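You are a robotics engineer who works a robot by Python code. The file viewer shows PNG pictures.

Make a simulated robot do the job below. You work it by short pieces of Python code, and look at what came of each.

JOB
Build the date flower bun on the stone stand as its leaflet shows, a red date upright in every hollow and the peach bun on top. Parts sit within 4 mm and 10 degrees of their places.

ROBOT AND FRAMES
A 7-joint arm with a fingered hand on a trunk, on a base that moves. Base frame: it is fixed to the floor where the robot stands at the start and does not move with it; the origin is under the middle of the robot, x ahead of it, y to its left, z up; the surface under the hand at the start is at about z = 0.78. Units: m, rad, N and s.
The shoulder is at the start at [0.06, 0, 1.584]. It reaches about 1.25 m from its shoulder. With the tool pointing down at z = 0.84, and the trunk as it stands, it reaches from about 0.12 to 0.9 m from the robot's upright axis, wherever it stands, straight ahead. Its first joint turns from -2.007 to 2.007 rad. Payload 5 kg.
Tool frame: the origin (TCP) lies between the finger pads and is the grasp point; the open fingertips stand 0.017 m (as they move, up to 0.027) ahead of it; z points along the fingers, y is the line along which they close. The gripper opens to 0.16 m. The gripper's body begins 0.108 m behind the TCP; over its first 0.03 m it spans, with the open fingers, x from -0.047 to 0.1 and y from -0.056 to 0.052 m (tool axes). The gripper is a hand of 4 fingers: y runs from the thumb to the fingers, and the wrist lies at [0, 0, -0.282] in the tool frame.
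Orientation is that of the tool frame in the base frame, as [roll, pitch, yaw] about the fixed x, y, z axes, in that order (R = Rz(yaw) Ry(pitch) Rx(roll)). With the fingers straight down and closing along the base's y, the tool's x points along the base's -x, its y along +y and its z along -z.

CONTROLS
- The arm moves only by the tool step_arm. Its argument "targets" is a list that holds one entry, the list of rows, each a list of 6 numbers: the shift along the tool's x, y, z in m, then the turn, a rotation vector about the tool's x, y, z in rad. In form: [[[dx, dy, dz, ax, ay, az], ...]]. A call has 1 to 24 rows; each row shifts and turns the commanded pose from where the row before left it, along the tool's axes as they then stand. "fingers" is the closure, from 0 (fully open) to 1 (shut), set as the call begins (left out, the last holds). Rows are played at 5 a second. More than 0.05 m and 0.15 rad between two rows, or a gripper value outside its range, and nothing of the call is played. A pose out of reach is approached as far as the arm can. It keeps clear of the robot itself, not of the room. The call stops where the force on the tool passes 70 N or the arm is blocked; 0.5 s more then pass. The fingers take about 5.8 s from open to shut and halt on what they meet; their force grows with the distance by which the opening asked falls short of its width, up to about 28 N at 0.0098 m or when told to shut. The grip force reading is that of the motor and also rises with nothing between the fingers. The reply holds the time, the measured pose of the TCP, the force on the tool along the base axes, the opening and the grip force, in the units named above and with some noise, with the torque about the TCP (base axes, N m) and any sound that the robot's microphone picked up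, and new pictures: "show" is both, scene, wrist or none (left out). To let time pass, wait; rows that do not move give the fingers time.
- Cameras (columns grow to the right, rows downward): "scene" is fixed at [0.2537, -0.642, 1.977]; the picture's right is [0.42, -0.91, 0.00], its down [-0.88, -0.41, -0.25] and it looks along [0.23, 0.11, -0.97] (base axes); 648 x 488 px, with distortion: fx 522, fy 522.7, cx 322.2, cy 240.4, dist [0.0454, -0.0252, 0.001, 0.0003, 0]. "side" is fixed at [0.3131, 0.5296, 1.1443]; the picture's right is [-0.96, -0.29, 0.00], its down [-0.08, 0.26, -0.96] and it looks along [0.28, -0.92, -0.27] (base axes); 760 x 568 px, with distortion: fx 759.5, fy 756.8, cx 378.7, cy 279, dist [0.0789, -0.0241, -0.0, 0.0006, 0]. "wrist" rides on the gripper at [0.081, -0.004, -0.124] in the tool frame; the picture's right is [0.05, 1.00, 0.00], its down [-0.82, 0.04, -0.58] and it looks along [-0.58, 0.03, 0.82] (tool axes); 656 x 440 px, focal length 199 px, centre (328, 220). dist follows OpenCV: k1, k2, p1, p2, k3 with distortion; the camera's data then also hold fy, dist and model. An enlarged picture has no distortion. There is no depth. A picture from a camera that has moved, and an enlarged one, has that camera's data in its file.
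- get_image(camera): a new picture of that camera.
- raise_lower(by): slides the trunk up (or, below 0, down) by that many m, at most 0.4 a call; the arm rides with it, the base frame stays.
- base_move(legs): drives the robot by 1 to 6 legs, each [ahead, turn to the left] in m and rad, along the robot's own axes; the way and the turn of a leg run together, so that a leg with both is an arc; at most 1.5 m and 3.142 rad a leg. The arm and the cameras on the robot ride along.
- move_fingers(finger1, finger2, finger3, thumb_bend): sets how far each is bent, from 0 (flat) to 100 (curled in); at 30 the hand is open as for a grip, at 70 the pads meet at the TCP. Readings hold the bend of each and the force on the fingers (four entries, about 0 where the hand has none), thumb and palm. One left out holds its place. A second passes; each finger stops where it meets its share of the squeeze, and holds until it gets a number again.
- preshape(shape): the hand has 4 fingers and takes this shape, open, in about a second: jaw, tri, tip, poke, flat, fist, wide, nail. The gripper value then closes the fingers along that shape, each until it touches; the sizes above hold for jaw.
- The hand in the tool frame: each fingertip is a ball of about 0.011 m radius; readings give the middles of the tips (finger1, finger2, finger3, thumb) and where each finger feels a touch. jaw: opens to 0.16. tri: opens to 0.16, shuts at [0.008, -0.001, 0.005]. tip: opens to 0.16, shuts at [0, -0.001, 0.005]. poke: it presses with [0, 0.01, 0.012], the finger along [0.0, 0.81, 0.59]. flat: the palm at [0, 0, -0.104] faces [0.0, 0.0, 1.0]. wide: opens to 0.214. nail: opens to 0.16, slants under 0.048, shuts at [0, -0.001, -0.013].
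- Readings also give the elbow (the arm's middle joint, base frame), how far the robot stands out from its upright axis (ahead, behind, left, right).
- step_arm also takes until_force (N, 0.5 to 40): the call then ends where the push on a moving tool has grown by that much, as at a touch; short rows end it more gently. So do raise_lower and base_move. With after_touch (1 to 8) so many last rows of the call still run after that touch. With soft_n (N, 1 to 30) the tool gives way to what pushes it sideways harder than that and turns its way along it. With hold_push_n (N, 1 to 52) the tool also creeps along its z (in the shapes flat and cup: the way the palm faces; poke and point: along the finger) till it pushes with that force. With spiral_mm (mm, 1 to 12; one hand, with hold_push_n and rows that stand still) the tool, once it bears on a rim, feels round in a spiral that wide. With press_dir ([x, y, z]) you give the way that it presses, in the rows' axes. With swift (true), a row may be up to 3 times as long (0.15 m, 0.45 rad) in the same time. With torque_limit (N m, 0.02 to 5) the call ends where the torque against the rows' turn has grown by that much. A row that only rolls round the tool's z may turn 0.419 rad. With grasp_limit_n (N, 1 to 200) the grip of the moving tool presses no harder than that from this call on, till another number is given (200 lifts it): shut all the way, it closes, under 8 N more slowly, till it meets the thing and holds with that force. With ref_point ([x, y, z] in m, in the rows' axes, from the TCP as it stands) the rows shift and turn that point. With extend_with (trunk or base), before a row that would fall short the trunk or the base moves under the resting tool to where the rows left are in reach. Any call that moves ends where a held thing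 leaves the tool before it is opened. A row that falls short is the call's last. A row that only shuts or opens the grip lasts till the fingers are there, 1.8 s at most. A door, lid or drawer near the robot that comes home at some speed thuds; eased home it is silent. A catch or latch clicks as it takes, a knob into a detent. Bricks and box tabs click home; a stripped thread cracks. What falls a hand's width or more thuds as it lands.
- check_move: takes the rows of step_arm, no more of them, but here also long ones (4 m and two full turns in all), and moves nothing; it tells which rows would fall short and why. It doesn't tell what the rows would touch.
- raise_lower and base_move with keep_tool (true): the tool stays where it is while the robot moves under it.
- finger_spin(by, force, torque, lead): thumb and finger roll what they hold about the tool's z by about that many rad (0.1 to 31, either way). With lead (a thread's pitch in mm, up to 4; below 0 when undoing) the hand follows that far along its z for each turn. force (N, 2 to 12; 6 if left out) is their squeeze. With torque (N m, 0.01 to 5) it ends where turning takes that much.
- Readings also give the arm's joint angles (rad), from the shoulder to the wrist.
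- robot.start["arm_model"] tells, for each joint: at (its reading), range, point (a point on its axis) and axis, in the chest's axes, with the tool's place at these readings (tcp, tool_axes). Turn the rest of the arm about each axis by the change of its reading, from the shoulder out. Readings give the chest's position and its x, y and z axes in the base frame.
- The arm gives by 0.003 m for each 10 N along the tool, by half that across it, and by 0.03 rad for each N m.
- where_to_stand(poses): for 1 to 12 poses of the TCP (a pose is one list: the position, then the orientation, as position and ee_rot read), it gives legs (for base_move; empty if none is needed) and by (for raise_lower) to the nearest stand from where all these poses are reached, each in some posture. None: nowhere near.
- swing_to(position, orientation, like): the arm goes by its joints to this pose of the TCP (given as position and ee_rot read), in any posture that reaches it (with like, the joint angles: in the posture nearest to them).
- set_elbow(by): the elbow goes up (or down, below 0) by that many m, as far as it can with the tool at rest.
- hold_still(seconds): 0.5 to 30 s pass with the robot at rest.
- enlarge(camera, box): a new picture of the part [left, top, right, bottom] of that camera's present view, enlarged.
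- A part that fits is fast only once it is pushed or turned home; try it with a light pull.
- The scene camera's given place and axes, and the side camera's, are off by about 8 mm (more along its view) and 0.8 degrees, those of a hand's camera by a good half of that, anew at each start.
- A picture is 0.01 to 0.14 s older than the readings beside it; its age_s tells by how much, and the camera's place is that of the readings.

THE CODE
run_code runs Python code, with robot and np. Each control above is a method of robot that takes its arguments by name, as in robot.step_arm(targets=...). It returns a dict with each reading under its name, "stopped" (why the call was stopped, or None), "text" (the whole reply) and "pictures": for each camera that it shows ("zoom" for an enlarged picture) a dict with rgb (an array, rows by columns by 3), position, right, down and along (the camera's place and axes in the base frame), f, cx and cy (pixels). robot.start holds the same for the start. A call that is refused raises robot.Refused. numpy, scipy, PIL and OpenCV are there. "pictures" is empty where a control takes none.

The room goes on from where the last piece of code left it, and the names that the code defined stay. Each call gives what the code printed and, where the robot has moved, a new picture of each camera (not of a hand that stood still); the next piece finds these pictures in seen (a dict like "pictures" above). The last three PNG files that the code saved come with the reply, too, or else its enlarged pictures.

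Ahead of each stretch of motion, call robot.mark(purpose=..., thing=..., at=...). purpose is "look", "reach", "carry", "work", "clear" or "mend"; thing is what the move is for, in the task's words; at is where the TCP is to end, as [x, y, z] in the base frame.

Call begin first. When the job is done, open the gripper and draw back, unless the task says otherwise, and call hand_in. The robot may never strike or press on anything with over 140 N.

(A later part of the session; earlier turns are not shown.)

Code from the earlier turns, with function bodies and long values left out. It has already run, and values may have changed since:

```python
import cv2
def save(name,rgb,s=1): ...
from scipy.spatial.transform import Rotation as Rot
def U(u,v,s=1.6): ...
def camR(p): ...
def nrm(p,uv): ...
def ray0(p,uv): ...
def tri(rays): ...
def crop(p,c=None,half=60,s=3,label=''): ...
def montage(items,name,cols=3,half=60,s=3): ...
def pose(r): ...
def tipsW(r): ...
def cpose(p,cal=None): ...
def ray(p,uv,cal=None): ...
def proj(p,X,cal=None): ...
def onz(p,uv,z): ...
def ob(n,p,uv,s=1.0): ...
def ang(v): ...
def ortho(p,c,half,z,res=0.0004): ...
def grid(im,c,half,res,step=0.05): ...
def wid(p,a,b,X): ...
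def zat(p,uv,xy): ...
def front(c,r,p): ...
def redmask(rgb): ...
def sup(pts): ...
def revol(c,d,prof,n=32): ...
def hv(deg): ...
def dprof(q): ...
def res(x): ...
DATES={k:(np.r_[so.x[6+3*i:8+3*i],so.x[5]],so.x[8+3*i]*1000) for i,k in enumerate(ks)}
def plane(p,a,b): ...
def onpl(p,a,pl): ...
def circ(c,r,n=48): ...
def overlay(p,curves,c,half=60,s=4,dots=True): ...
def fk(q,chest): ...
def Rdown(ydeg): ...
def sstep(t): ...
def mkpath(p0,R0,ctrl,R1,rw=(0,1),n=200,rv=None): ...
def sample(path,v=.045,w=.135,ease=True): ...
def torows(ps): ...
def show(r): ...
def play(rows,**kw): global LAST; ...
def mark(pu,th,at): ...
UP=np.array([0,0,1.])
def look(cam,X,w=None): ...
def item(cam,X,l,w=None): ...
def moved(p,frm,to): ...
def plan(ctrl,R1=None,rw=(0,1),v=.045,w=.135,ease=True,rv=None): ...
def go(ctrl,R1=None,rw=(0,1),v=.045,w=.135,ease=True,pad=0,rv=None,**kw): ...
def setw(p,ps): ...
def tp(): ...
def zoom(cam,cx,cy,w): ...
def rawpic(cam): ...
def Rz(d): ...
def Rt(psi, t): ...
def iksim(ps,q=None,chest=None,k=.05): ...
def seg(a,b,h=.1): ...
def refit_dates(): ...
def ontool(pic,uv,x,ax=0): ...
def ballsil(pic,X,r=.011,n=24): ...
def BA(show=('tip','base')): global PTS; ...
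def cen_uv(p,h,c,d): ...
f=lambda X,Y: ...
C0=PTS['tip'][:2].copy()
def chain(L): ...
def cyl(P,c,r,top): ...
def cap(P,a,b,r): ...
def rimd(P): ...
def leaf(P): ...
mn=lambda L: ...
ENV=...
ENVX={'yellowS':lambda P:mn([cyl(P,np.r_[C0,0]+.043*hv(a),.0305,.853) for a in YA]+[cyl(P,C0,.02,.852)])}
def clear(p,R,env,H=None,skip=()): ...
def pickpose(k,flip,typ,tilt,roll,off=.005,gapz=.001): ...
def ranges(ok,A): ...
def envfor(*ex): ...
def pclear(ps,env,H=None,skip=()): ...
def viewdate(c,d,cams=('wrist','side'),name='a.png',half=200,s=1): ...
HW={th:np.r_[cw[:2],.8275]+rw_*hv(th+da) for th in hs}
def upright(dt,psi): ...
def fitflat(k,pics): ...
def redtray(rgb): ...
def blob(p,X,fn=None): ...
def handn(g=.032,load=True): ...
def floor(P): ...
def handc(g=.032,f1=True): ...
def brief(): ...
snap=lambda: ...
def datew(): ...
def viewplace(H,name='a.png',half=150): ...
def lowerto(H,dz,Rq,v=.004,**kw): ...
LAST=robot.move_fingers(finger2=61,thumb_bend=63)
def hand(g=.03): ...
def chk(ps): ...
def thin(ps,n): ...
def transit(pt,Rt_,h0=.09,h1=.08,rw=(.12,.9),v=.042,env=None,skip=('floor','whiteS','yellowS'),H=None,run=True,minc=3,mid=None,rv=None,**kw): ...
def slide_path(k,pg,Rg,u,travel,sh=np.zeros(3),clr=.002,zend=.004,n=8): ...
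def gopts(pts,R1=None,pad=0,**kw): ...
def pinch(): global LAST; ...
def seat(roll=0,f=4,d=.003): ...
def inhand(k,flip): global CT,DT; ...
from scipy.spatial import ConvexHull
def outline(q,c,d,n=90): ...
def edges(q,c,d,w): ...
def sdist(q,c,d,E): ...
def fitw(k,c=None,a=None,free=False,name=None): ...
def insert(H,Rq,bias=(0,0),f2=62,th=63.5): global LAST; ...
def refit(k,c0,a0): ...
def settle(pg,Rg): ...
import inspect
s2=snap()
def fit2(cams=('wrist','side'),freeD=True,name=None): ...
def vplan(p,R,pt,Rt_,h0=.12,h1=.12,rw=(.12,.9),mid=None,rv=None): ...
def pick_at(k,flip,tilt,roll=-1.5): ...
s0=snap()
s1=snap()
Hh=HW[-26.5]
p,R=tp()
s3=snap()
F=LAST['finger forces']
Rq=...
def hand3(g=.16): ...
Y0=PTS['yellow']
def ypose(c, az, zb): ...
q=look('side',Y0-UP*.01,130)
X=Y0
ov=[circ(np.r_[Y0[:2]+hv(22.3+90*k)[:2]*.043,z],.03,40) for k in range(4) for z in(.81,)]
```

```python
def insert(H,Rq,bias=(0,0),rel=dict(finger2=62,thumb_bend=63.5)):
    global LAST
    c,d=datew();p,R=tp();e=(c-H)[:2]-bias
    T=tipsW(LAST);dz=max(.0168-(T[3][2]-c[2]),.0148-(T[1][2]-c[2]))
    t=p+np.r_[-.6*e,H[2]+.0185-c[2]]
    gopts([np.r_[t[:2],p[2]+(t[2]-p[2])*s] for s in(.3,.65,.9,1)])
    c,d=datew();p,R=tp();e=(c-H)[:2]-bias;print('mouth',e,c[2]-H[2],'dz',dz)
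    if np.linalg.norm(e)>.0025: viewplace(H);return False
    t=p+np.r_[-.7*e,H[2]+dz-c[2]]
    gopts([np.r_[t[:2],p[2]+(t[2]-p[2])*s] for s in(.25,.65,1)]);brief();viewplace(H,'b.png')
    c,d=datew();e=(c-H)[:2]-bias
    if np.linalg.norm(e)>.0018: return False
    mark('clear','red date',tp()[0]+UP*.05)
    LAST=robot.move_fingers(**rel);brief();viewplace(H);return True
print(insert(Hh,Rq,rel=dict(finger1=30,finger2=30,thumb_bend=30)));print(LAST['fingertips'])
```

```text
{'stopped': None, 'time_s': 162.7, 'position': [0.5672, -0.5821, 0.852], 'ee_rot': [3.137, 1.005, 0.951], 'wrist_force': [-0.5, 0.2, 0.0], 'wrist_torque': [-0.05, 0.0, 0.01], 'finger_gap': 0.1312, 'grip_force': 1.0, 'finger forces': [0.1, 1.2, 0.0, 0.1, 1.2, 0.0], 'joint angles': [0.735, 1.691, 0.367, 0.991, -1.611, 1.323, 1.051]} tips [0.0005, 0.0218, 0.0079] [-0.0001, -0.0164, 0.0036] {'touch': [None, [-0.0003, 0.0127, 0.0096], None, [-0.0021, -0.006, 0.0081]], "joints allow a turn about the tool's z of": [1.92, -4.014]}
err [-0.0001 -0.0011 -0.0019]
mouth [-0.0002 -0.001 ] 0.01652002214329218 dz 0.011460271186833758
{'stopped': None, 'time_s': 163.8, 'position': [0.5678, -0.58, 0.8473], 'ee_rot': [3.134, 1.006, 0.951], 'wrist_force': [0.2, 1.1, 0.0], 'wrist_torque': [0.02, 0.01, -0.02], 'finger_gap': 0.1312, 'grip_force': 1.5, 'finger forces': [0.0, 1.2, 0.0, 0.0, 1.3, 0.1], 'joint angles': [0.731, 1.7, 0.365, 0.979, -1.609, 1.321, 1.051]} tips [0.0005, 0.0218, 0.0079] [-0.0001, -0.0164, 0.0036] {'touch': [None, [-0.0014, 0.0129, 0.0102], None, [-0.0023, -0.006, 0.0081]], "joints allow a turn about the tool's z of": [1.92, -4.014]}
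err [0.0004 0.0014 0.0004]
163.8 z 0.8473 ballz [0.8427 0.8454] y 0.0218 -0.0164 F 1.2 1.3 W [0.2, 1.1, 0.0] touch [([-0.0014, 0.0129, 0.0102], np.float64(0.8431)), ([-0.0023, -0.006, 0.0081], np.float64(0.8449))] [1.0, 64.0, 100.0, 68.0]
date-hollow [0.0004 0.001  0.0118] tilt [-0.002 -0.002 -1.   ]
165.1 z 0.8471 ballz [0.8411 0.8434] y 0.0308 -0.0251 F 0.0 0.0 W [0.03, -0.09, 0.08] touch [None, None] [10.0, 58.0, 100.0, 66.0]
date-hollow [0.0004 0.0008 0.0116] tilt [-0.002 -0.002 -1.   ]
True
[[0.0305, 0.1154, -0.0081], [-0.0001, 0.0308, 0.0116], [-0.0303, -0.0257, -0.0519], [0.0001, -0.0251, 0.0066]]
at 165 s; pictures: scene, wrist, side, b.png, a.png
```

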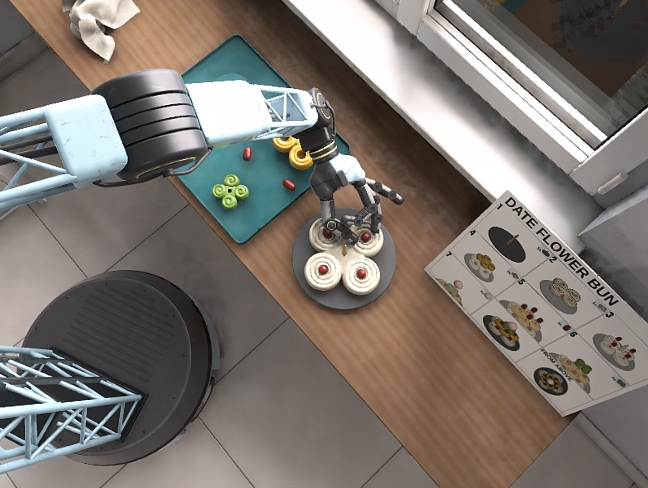

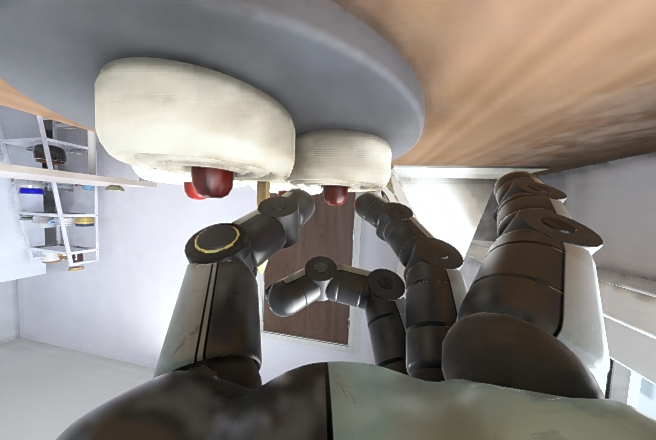

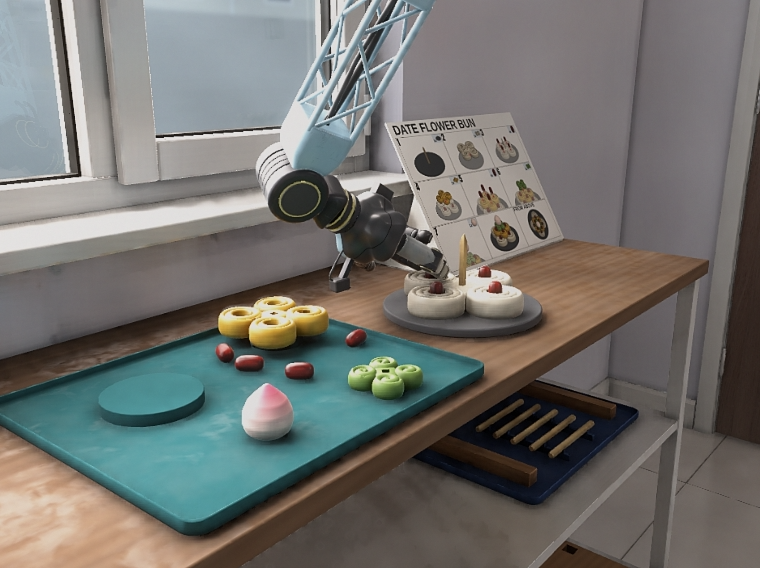

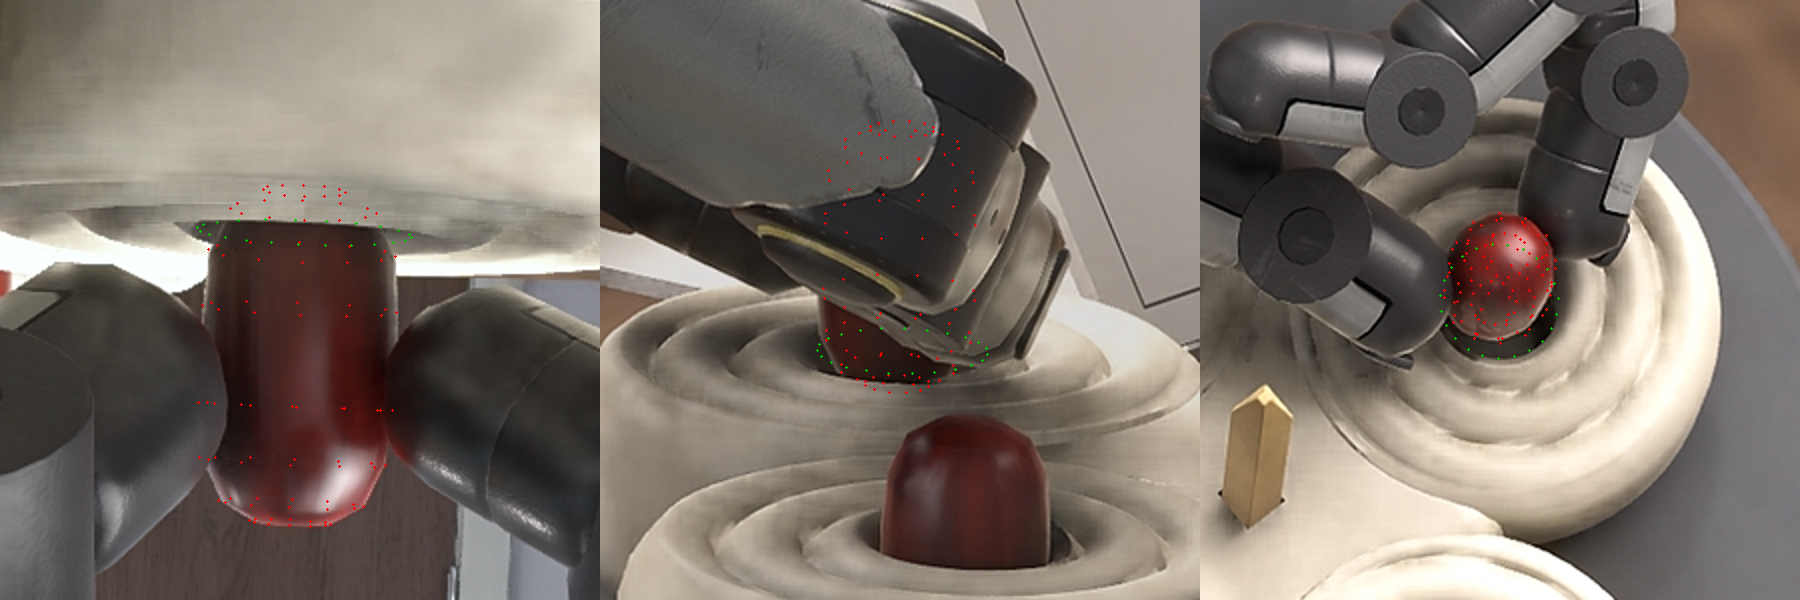

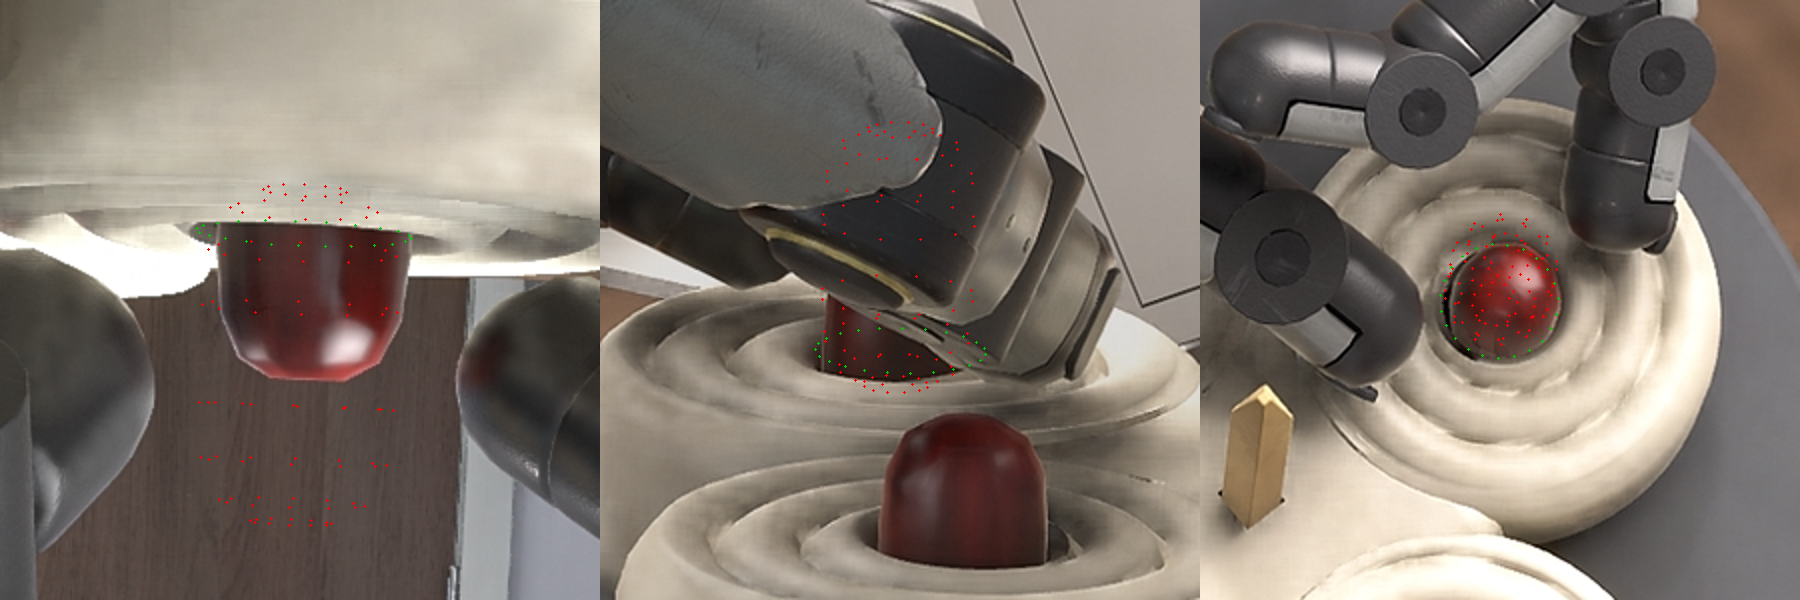

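```python
DATES.pop('C');ENV.pop('dC');ENV['w-26']=ENVX['w-26']
py,Ry=ypose(Y0,22.3,.813);p,R=tp();ph=py+UP*.04
ctrl=[p+UP*.05,p+UP*.11+hv(10)*.04,p+UP*.12+hv(35)*.1,ph+UP*.08,ph+UP*.04,ph]
ps=plan(ctrl,Ry,(.1,.85),.03,.1)
cl=[clear(a,b,ENV,hand3(min(.16,.045+.008*i)),('whiteS',)) for i,(a,b) in enumerate(ps)];print([(round(c[0]*1000),c[1],c[2]) for c in cl])
if min(c[0] for c in cl)>.002:
    mark('reach','yellow tier',py)
    go(ctrl,Ry,(.1,.85),.03,.1,grasp_limit_n=12);print(LAST['fingertips'],LAST['bend'])
```

```text
[(-15, 'f1', 'whiteS'), (-10, 'f1', 'whiteS'), (7, 'tht', 'skewer'), (16, 'tht', 'skewer'), (30, 'tht', 'skewer'), (43, 'tht', 'skewer'), (55, 'tht', 'skewer'), (66, 'tht', 'skewer'), (77, 'tht', 'skewer'), (88, 'tht', 'skewer'), (84, 'f2', 'sill'), (79, 'f1', 'yellow'), (76, 'f2', 'sill'), (73, 'f2', 'sill'), (70, 'f2', 'sill'), (70, 'f2', 'sill'), (60, 'f1', 'yellow'), (43, 'f2t', 'yellow'), (28, 'f2t', 'yellow'), (21, 'f2t', 'yellow')]
at 165 s; pictures: none, as the robot has not moved
```

```python
mark('reach','yellow tier',py)
go(ctrl,Ry,(.1,.85),.03,.1,grasp_limit_n=12);print(LAST['fingertips'],LAST['bend'])
def tierov(c,a,rl,rr,zs,hole=45):
    ov=[np.concatenate([circ(np.r_[c[:2]+hv(a+90*k)[:2]*rl,c[2]+zs],rr,60) for k in range(4)])]
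    sq=np.array([c+hv(a+hole+45+90*k)*.0045*2**.5 for k in range(5)]);ov.append(np.concatenate([np.linspace(sq[i],sq[i+1],6) for i in range(4)]))
    return ov
q=look('wrist',Y0,260);save('a.png',overlay(q,tierov(Y0,22.3,.043,.03,-.01),Y0,215,2))
```

```text
{'stopped': None, 'time_s': 169.3, 'position': [0.7244, -0.365, 0.8599], 'ee_rot': [-3.135, -0.003, 1.868], 'wrist_force': [-0.4, -0.7, -0.4], 'wrist_torque': [0.0, 0.05, 0.02], 'finger_gap': 0.1731, 'grip_force': 0.0, 'finger forces': [0.0, 0.1, 0.0, 0.0, 0.1, 0.1], 'joint angles': [0.981, 1.602, 0.848, 1.25, -1.335, 0.887, -0.103]} tips [-0.0002, 0.0913, 0.0067] [0.0004, -0.0951, 0.0033] {"joints allow a turn about the tool's z of": [4.363, -2.793]}
rows 19 at [ 0.7244 -0.365   0.8599] err [-0.0011  0.0015  0.0009] [ 0.0009  0.0072 -0.0021]
[[0.0302, 0.09, 0.0065], [-0.0002, 0.0913, 0.0067], [-0.0303, -0.0257, -0.0519], [0.0004, -0.0951, 0.0033]] [30.0, 29.0, 100.0, 30.0]
at 169 s; pictures: scene, wrist, side, a.png
```

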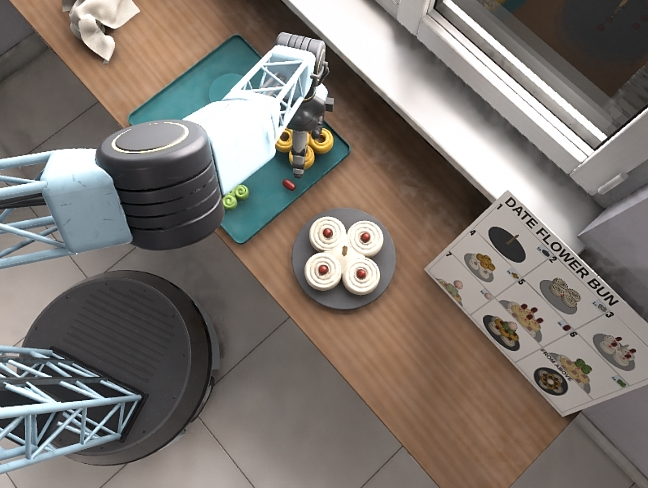

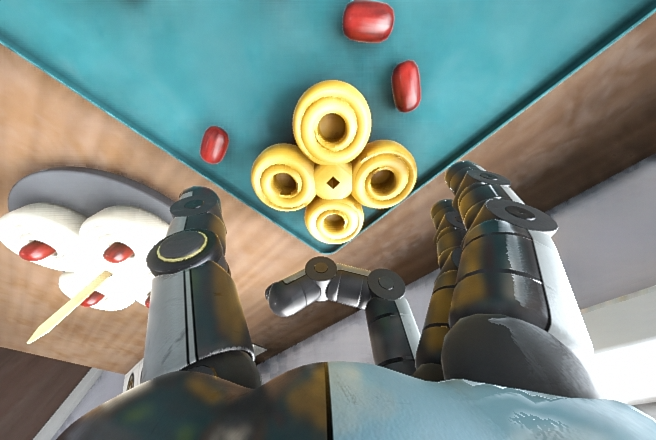

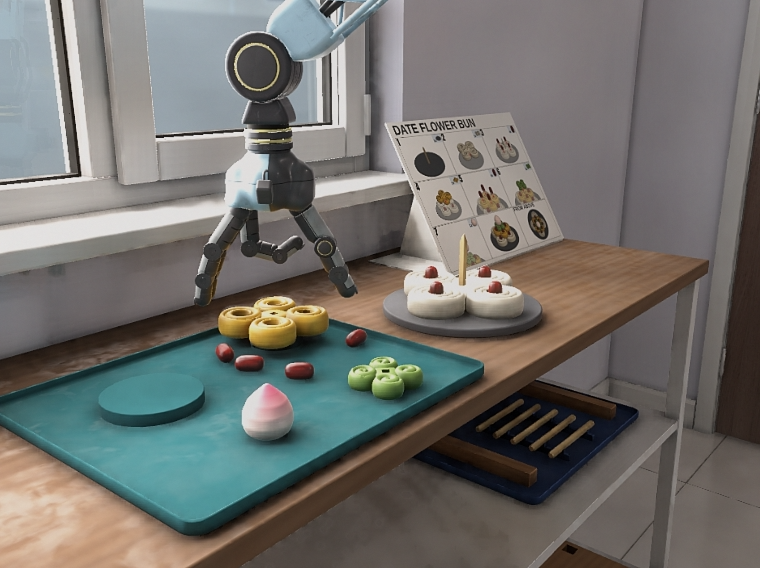

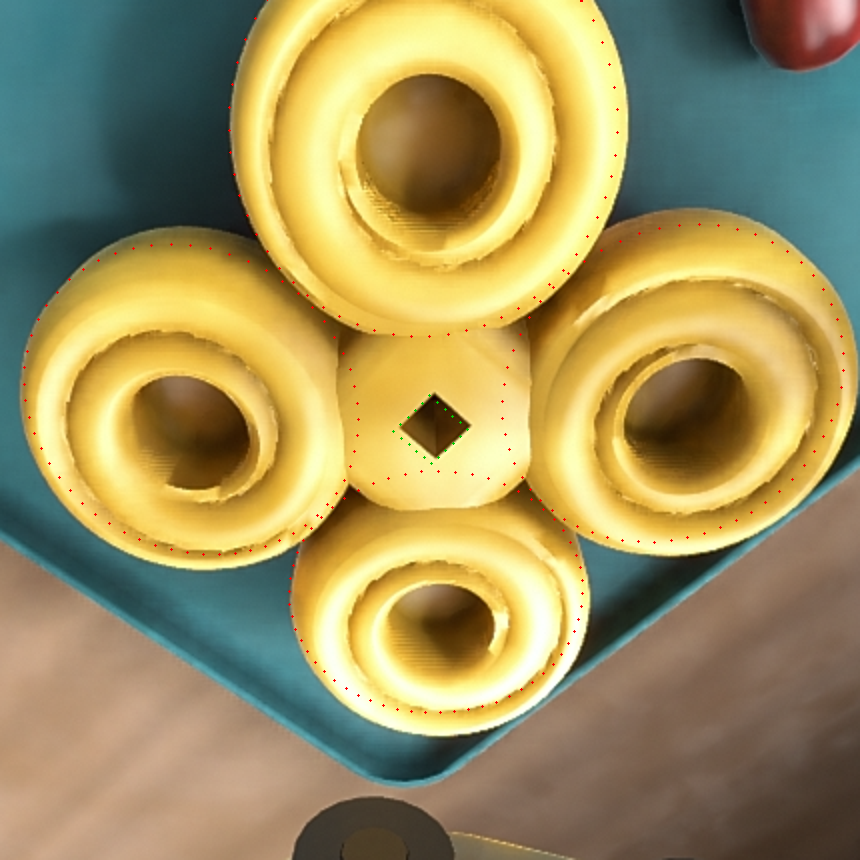

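```python
def holew(c,thr=.55,w=110):
    q=look('wrist',c,w);a=q['rgb'].astype(float).sum(2);u=proj(q,np.array([c]))[0]
    from scipy.ndimage import label
    ref=np.median(a[int(u[1])-90:int(u[1])+90,int(u[0])-90:int(u[0])+90]);L,n=label(a<ref*thr);l=L[int(u[1]),int(u[0])]
    ys,xs=np.nonzero(L==l);P=np.array([onz(q,np.array(x,float),c[2]) for x in np.c_[xs,ys][ConvexHull(np.c_[xs,ys]).vertices]])
    (cx,cy),(w_,h_),an=cv2.minAreaRect((P[:,:2]*1000).astype(np.float32));print('hole',round(cx,1),round(cy,1),'size',round(w_,2),round(h_,2),'angle',round(an,1));return np.array([cx/1000,cy/1000,c[2]]),an
Y1,an=holew(Y0,.65)
py,Ry=ypose((Y0+Y1)/2,22.3,.8125);Ry=Rot.from_rotvec(np.cross(Ry[:,1],UP)*np.radians(.8)).as_matrix()@Ry
print(py,clear(py,Ry,envfor('yellow','riserY'),hand3(.163)))
go([py],Ry,v=.012,ease=True,until_force=6);print(tipsW(LAST),LAST['finger forces'])
if not LAST['stopped']:
    LAST=robot.move_fingers(finger1=45,finger2=45,thumb_bend=45);show(LAST);print(LAST['fingertips'],LAST['bend'])
    q=look('wrist',Y0,330);save('a.png',overlay(q,tierov(Y0,22.3,.043,.03,-.01),Y0,215,2))
```

```text
hole 724.7 -357.9 size 8.86 8.83 angle 67.2
[ 0.7258 -0.366   0.8185] (0.005780434655945649, 'f2t', 'rim')
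{'stopped': None, 'time_s': 171.7, 'position': [0.7251, -0.3673, 0.8176], 'ee_rot': [3.124, 0.003, 1.869], 'wrist_force': [0.2, 0.1, -0.1], 'wrist_torque': [0.01, 0.03, 0.0], 'finger_gap': 0.1737, 'grip_force': 0.0, 'finger forces': [0.0, 0.0, 0.0, 0.0, 0.0, 0.1], 'joint angles': [0.972, 1.669, 0.836, 1.192, -1.361, 0.836, -0.12]} tips [-0.0002, 0.0913, 0.0067] [-0.0006, -0.0958, 0.003] {"joints allow a turn about the tool's z of": [4.363, -2.793]}
rows 6 at [ 0.7251 -0.3673  0.8176] err [-0.0007 -0.0013 -0.0009] [-0.0018 -0.0044 -0.0012]
[[ 0.8024 -0.312   0.8126]
 [ 0.8125 -0.3407  0.8125]
 [ 0.7085 -0.4039  0.8691]
 [ 0.6338 -0.396   0.8129]] [0.0, 0.0, 0.0, 0.0, 0.0, 0.1]
{'stopped': None, 'time_s': 173.0, 'position': [0.7253, -0.3673, 0.8177], 'ee_rot': [3.124, 0.003, 1.869], 'wrist_force': [0.9, 0.2, 0.4], 'wrist_torque': [0.02, -0.04, 0.01], 'finger_gap': 0.1613, 'grip_force': 0.1, 'finger forces': [0.1, 0.0, 0.0, 0.1, 0.0, 0.0], 'joint angles': [0.972, 1.669, 0.836, 1.192, -1.361, 0.836, -0.12]} tips [0.0001, 0.0871, 0.0073] [-0.0002, -0.0935, 0.0012] {'mean force': [-0.11, -0.21, -0.22]}
[[0.0303, 0.081, 0.0086], [0.0001, 0.0871, 0.0073], [-0.0303, -0.0257, -0.0519], [-0.0002, -0.0935, 0.0012]] [35.0, 32.0, 100.0, 35.0]
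at 173 s; pictures: scene, wrist, side, a.png
```

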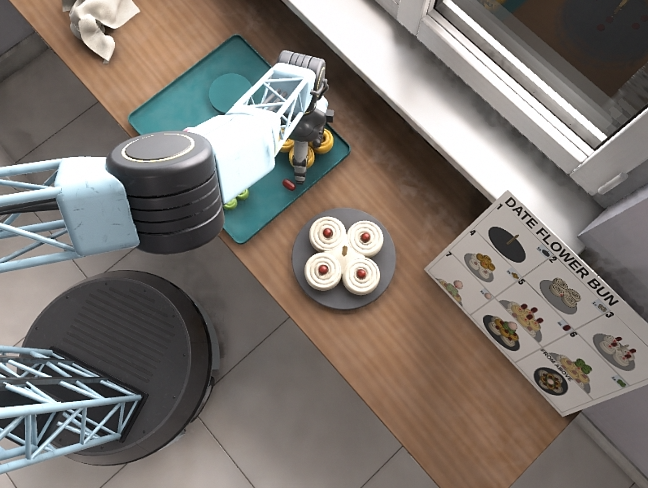

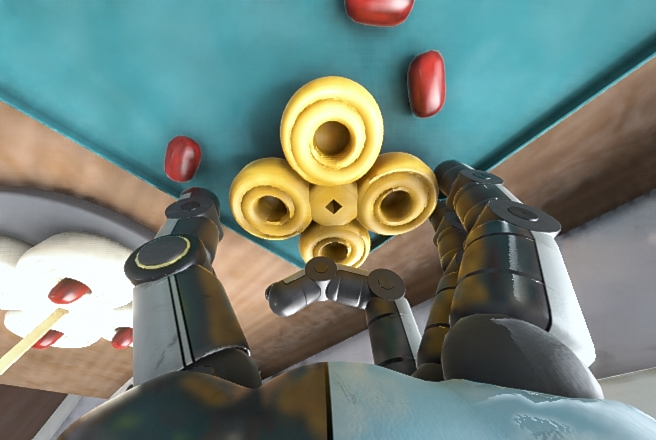

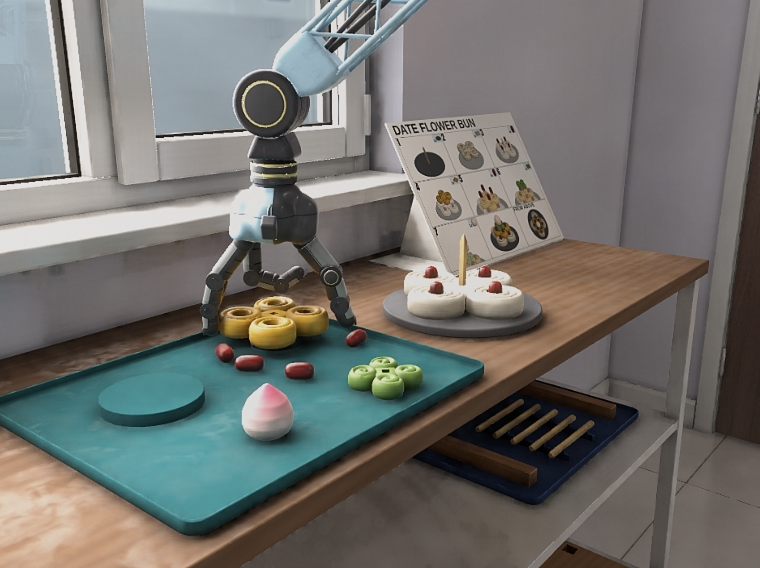

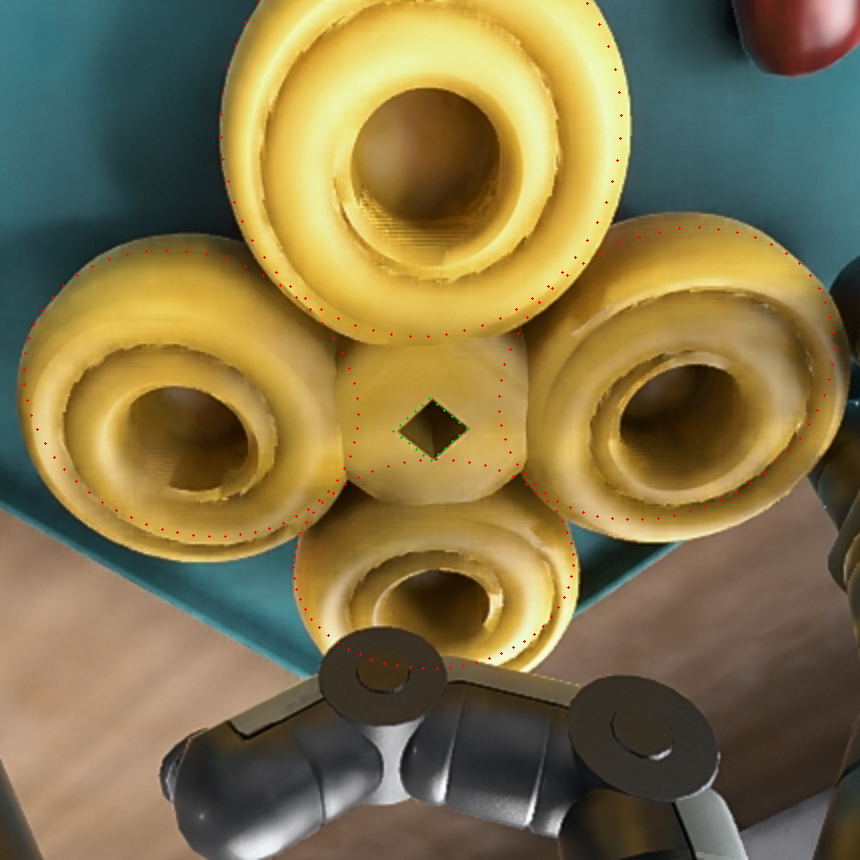

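```python
def st():
    p,R=tp();print(LAST['time_s'],p,'F',LAST['finger forces'],'W',LAST.get('mean force',LAST['wrist_force']),'bend',LAST['bend'],'y',[t[1] for t in LAST['fingertips']],'ballz',tipsW(LAST)[:,2],'touch',[None if x is None else round(float((p+R@x)[2]),4) for x in LAST.get('touch') or []])
for i in range(5):
    LAST=robot.hold_still(seconds=.5);st();F=LAST['finger forces']
    if F[4]>4 and min(F[0],F[1])>1.5: break
q=look('wrist',Y0,400);save('a.png',overlay(q,tierov(Y0,22.3,.043,.03,-.01),Y0,215,2));Y1,an=holew(Y0,.65)
```

```text
173.5 [ 0.7255 -0.3671  0.8176] F [0.8, 0.0, 0.1, 0.1, 0.7, 0.1] W [0.38, -0.05, -0.3] bend [36.0, 33.0, 100.0, 37.0] y [0.0791, 0.083, -0.0257, -0.0849] ballz [0.8101 0.8115 0.8691 0.8132] touch [0.8088, None, None, 0.8205]
174.0 [ 0.7252 -0.3673  0.8173] F [1.7, 1.6, 0.0, 0.0, 3.1, 0.1] W [-0.43, -0.11, 0.16] bend [36.0, 34.0, 100.0, 38.0] y [0.0788, 0.0818, -0.0257, -0.0836] ballz [0.8119 0.8122 0.8688 0.8119] touch [0.8111, 0.8137, None, 0.8214]
174.5 [ 0.7254 -0.3672  0.8173] F [1.8, 1.7, 0.0, 0.0, 3.1, 0.0] W [0.31, 0.02, 0.32] bend [36.0, 34.0, 100.0, 39.0] y [0.0788, 0.0801, -0.0257, -0.0836] ballz [0.8119 0.8116 0.8688 0.8119] touch [0.8109, 0.8123, None, 0.821]
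175.0 [ 0.7254 -0.3673  0.8173] F [1.9, 1.7, 0.1, 0.1, 3.1, 0.1] W [-0.07, -0.05, 0.04] bend [36.0, 34.0, 100.0, 39.0] y [0.0788, 0.0801, -0.0257, -0.0836] ballz [0.8119 0.8116 0.8688 0.8119] touch [0.8102, 0.8128, None, 0.821]
175.5 [ 0.7254 -0.3673  0.8173] F [1.8, 1.7, 0.1, 0.0, 3.1, 0.1] W [0.03, 0.27, 0.05] bend [36.0, 34.0, 100.0, 39.0] y [0.0788, 0.0801, -0.0257, -0.0836] ballz [0.8119 0.8116 0.8688 0.8119] touch [0.8101, 0.8125, None, 0.8205]
hole 725.3 -358.6 size 8.91 8.86 angle 67.4
at 176 s; pictures: scene, wrist, side, a.png
```

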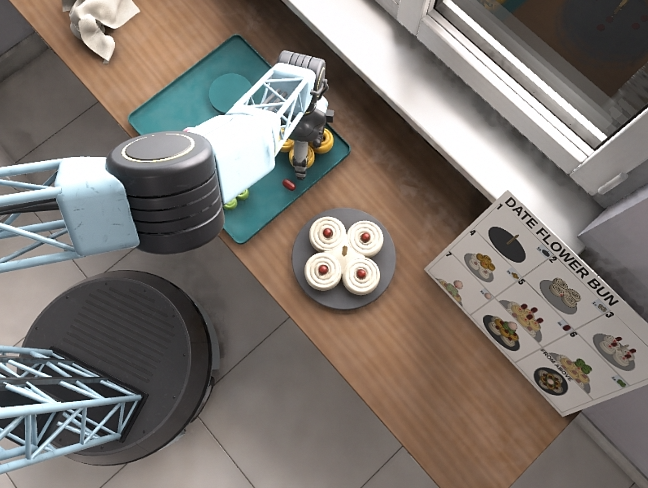

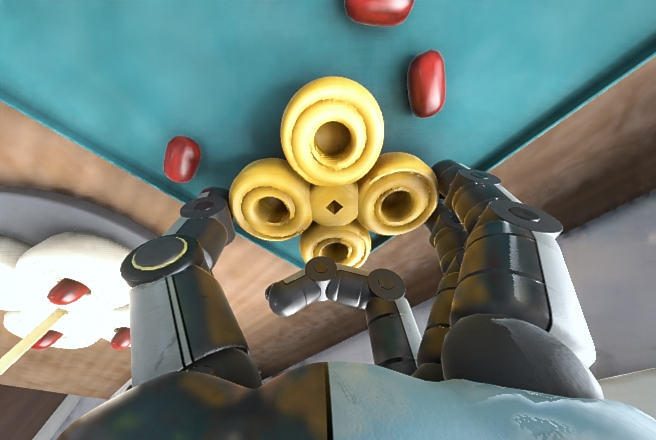

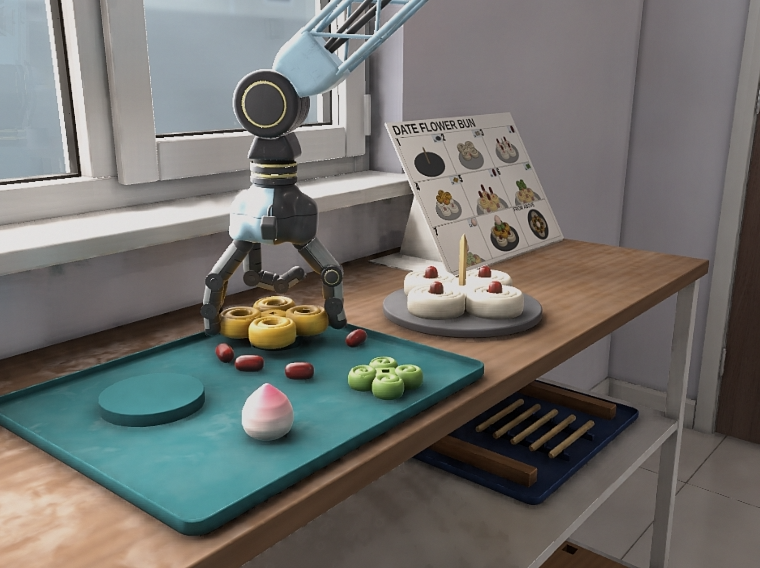

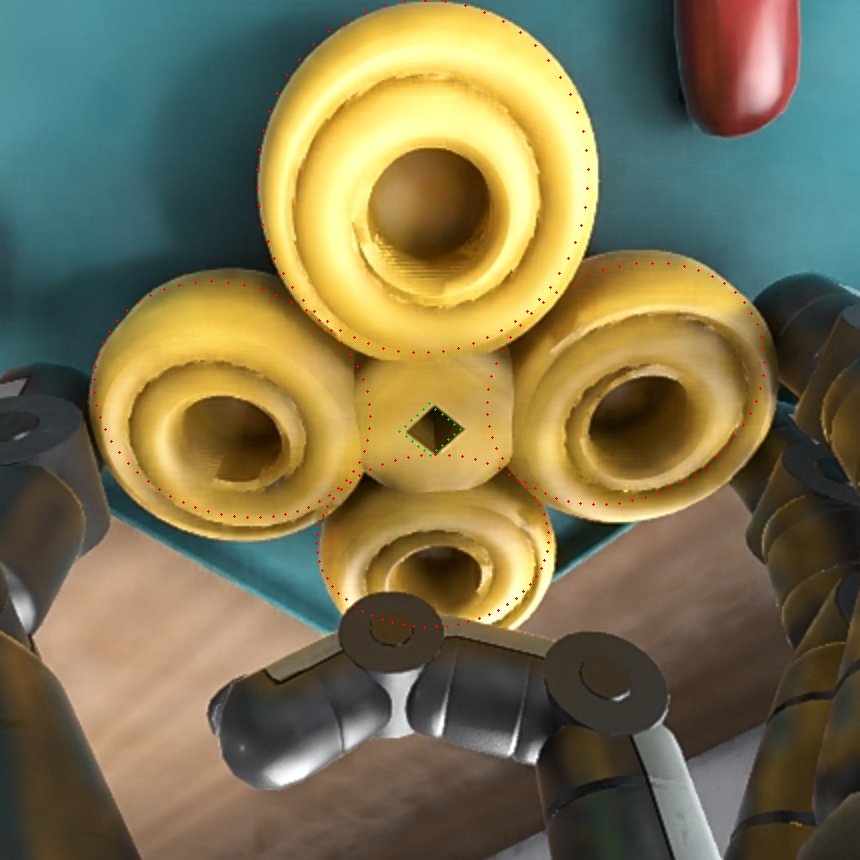

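```python
p,R=tp();YT=R.T@(Y1-p);RY=R.T@Rz(22.4)
mark('carry','yellow tier',np.r_[C0[:2],.847])
go([p+UP*.012],v=.004,ease=False,pad=2,grasp_limit_n=25);st()
def tierw(): p,R=tp();return p+R@YT,R@RY
def tierov2(rl,rr,zs,hole=45):
    c,Q=tierw();return [c+o@Q.T for o in tierov(np.zeros(3),0,rl,rr,zs,hole)]
def viewtier(rl=.043,rr=.03,zs=-.013,hole=45,ww=400,ws=150):
    c,Q=tierw();save('a.png',np.hstack([overlay(look(cam,c,w),tierov2(rl,rr,zs,hole),c,215,2) for cam,w in(('wrist',ww),('side',ws*1.5))]))
viewtier();holew(tierw()[0],.65);print(tierw()[0])
```

```text
{'stopped': None, 'time_s': 176.8, 'position': [0.7272, -0.3678, 0.8305], 'ee_rot': [3.124, 0.003, 1.869], 'wrist_force': [0.0, -0.1, -2.0], 'wrist_torque': [-0.04, 0.0, -0.01], 'finger_gap': 0.1495, 'grip_force': 3.2, 'finger forces': [1.9, 1.5, 0.0, 0.0, 3.3, 0.1], 'joint angles': [0.974, 1.648, 0.836, 1.21, -1.353, 0.841, -0.115]} tips [0.0001, 0.0801, 0.0071] [-0.0004, -0.0836, 0.0039] {'mean force': [0.09, 0.33, -1.09], 'touch': [[0.0269, 0.0701, 0.0067], [0.0029, 0.0722, 0.0047], None, [0.0018, -0.0704, -0.0053]], "joints allow a turn about the tool's z of": [4.363, -2.793]}
rows 4 at [ 0.7272 -0.3678  0.8305] err [ 0.0018 -0.0005  0.0012] [0. 0. 0.]
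176.8 [ 0.7272 -0.3678  0.8305] F [1.9, 1.5, 0.0, 0.0, 3.3, 0.1] W [0.09, 0.33, -1.09] bend [36.0, 35.0, 100.0, 39.0] y [0.0788, 0.0801, -0.0257, -0.0836] ballz [0.8251 0.8248 0.882  0.8251] touch [0.825, 0.8271, None, 0.8346]
hole 726.9 -358.9 size 8.92 8.87 angle 67.4
[ 0.7271 -0.3591  0.8364]
at 177 s; pictures: scene, wrist, side, a.png
```

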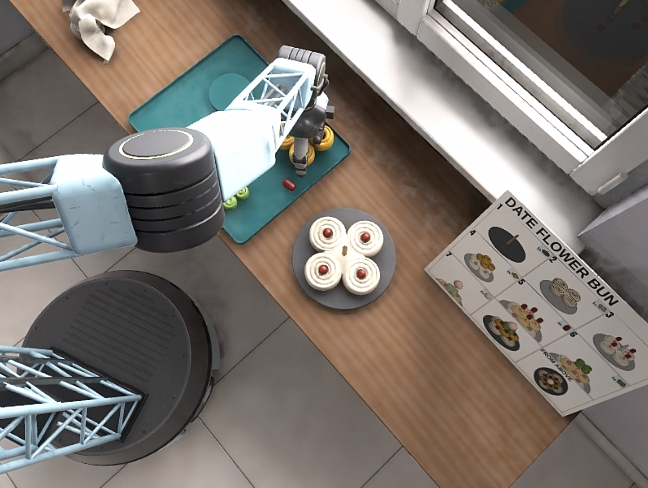

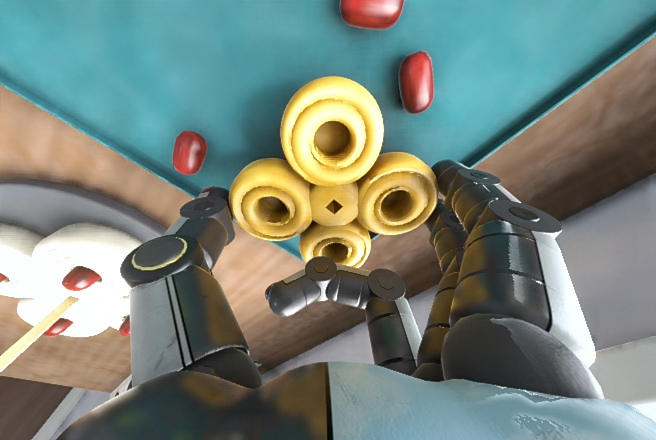

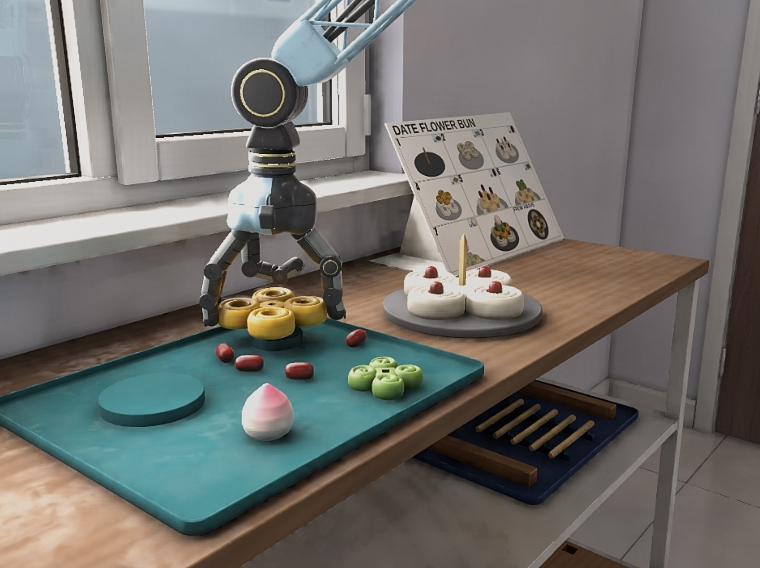

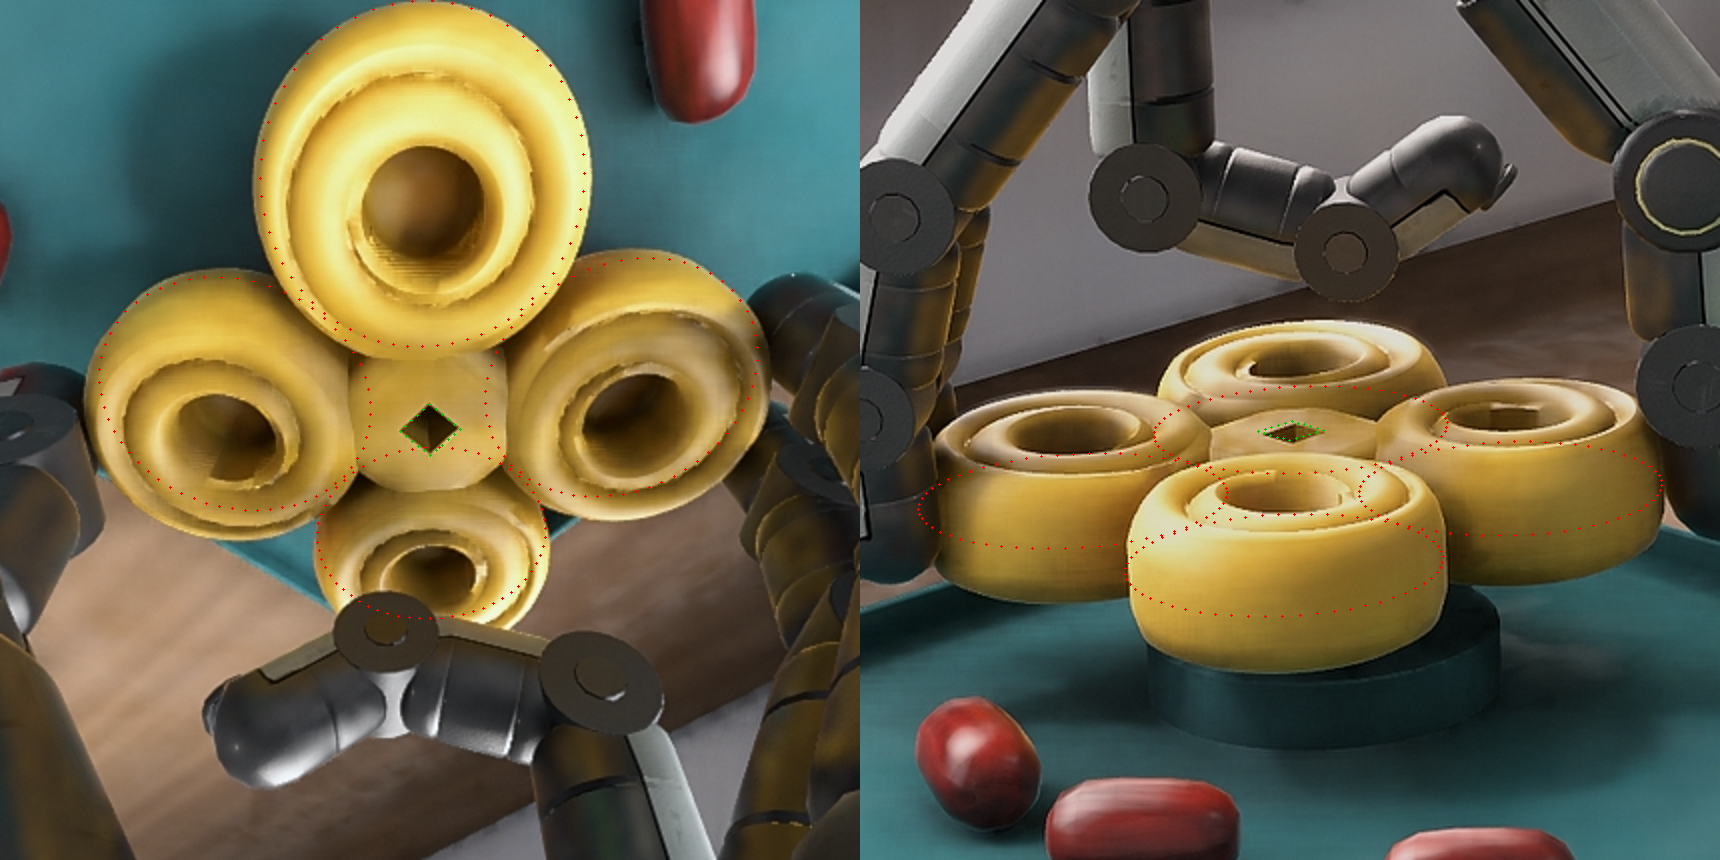

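```python
for k,h in HW.items():
    X=h+UP*.006;q=look('scene',X,108);b=blob(q,X,lambda a:a[...,0].astype(float)>1.45*a[...,1]);c=onz(q,(b.max(0)+b.min(0))/2,X[2]);v=c-np.r_[C0[:2],0]
    print(k,c,round(np.degrees(np.arctan2(v[1],v[0])),1),np.linalg.norm(v[:2]).round(4))
RqY=Rz(18.5)@RY.T;tgt=lambda zb:np.r_[C0[:2],zb+.0252]-RqY@YT
ph=tgt(.9027+.008);p,R=tp()
ctrl=[p+UP*.08,p+UP*.14,ph+UP*.04+(p-ph)*[.2,.2,0],ph+UP*.02,ph]
ps=plan(ctrl,RqY,(.1,.9),.035);print(len(ps),pclear(ps,envfor('yellow','riserY'),hand3(.143)),chk(ps+[(tgt(.8275),RqY)]))
print([(round(float(np.linalg.norm((a+b@YT)[:2]-C0[:2])),3),round(float((a+b@YT)[2]-.0252),3)) for a,b in ps])
mark('carry','yellow tier',tgt(.8275))
go(ctrl,RqY,(.1,.9),.035,pad=1);st();viewtier();holew(tierw()[0],.65);c,Q=tierw();print(c,c[:2]-C0[:2],Rot.from_matrix(Q).as_euler('xyz',degrees=True))
```

```text
63.5 [ 0.5354 -0.512   0.8335] 64.1 0.0602
-26.5 [ 0.5626 -0.5939  0.8335] -27.3 0.0602
243.5 [ 0.4833 -0.6193  0.8335] -115.9 0.0591
153.5 [ 0.4555 -0.5389  0.8335] 153.0 0.0603
15 (22.3, 'f2t', 'rim', 'row 1/14') every row is in reach
[(0.301, 0.811), (0.301, 0.823), (0.299, 0.845), (0.29, 0.875), (0.268, 0.899), (0.24, 0.915), (0.21, 0.925), (0.178, 0.932), (0.147, 0.935), (0.114, 0.937), (0.082, 0.936), (0.05, 0.933), (0.022, 0.927), (0.005, 0.919), (0.0, 0.911)]
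{'stopped': None, 'time_s': 180.1, 'position': [0.5094, -0.5755, 0.9283], 'ee_rot': [3.128, 0.001, 1.806], 'wrist_force': [-0.4, -0.1, -1.8], 'wrist_torque': [0.0, 0.02, 0.04], 'finger_gap': 0.1496, 'grip_force': 3.3, 'finger forces': [1.8, 1.7, 0.0, 0.0, 3.2, 0.1], 'joint angles': [1.442, 1.454, 0.833, 1.457, -1.309, 0.848, -0.363]} tips [0.0001, 0.0801, 0.0071] [-0.0004, -0.0836, 0.0039] {'touch': [[0.0274, 0.0705, 0.0067], [0.0019, 0.0722, 0.0057], None, [0.0023, -0.0698, -0.0054]], "joints allow a turn about the tool's z of": [4.887, -2.618]}
rows 14 at [ 0.5094 -0.5755  0.9283] err [ 0.0007 -0.0006 -0.0017] [0.001  0.0044 0.0051]
180.1 [ 0.5094 -0.5755  0.9283] F [1.8, 1.7, 0.0, 0.0, 3.2, 0.1] W [-0.4, -0.1, -1.8] bend [36.0, 35.0, 100.0, 39.0] y [0.0788, 0.0801, -0.0257, -0.0836] ballz [0.9226 0.9223 0.9799 0.9233] touch [0.9225, 0.9236, None, 0.9327]
hole 509.6 -566.5 size 8.94 8.84 angle 64.1
[ 0.5099 -0.5668  0.9343] [ 0.0007 -0.0006] [ 0.1353  0.2176 18.7902]
at 180 s; pictures: scene, wrist, side, a.png
```

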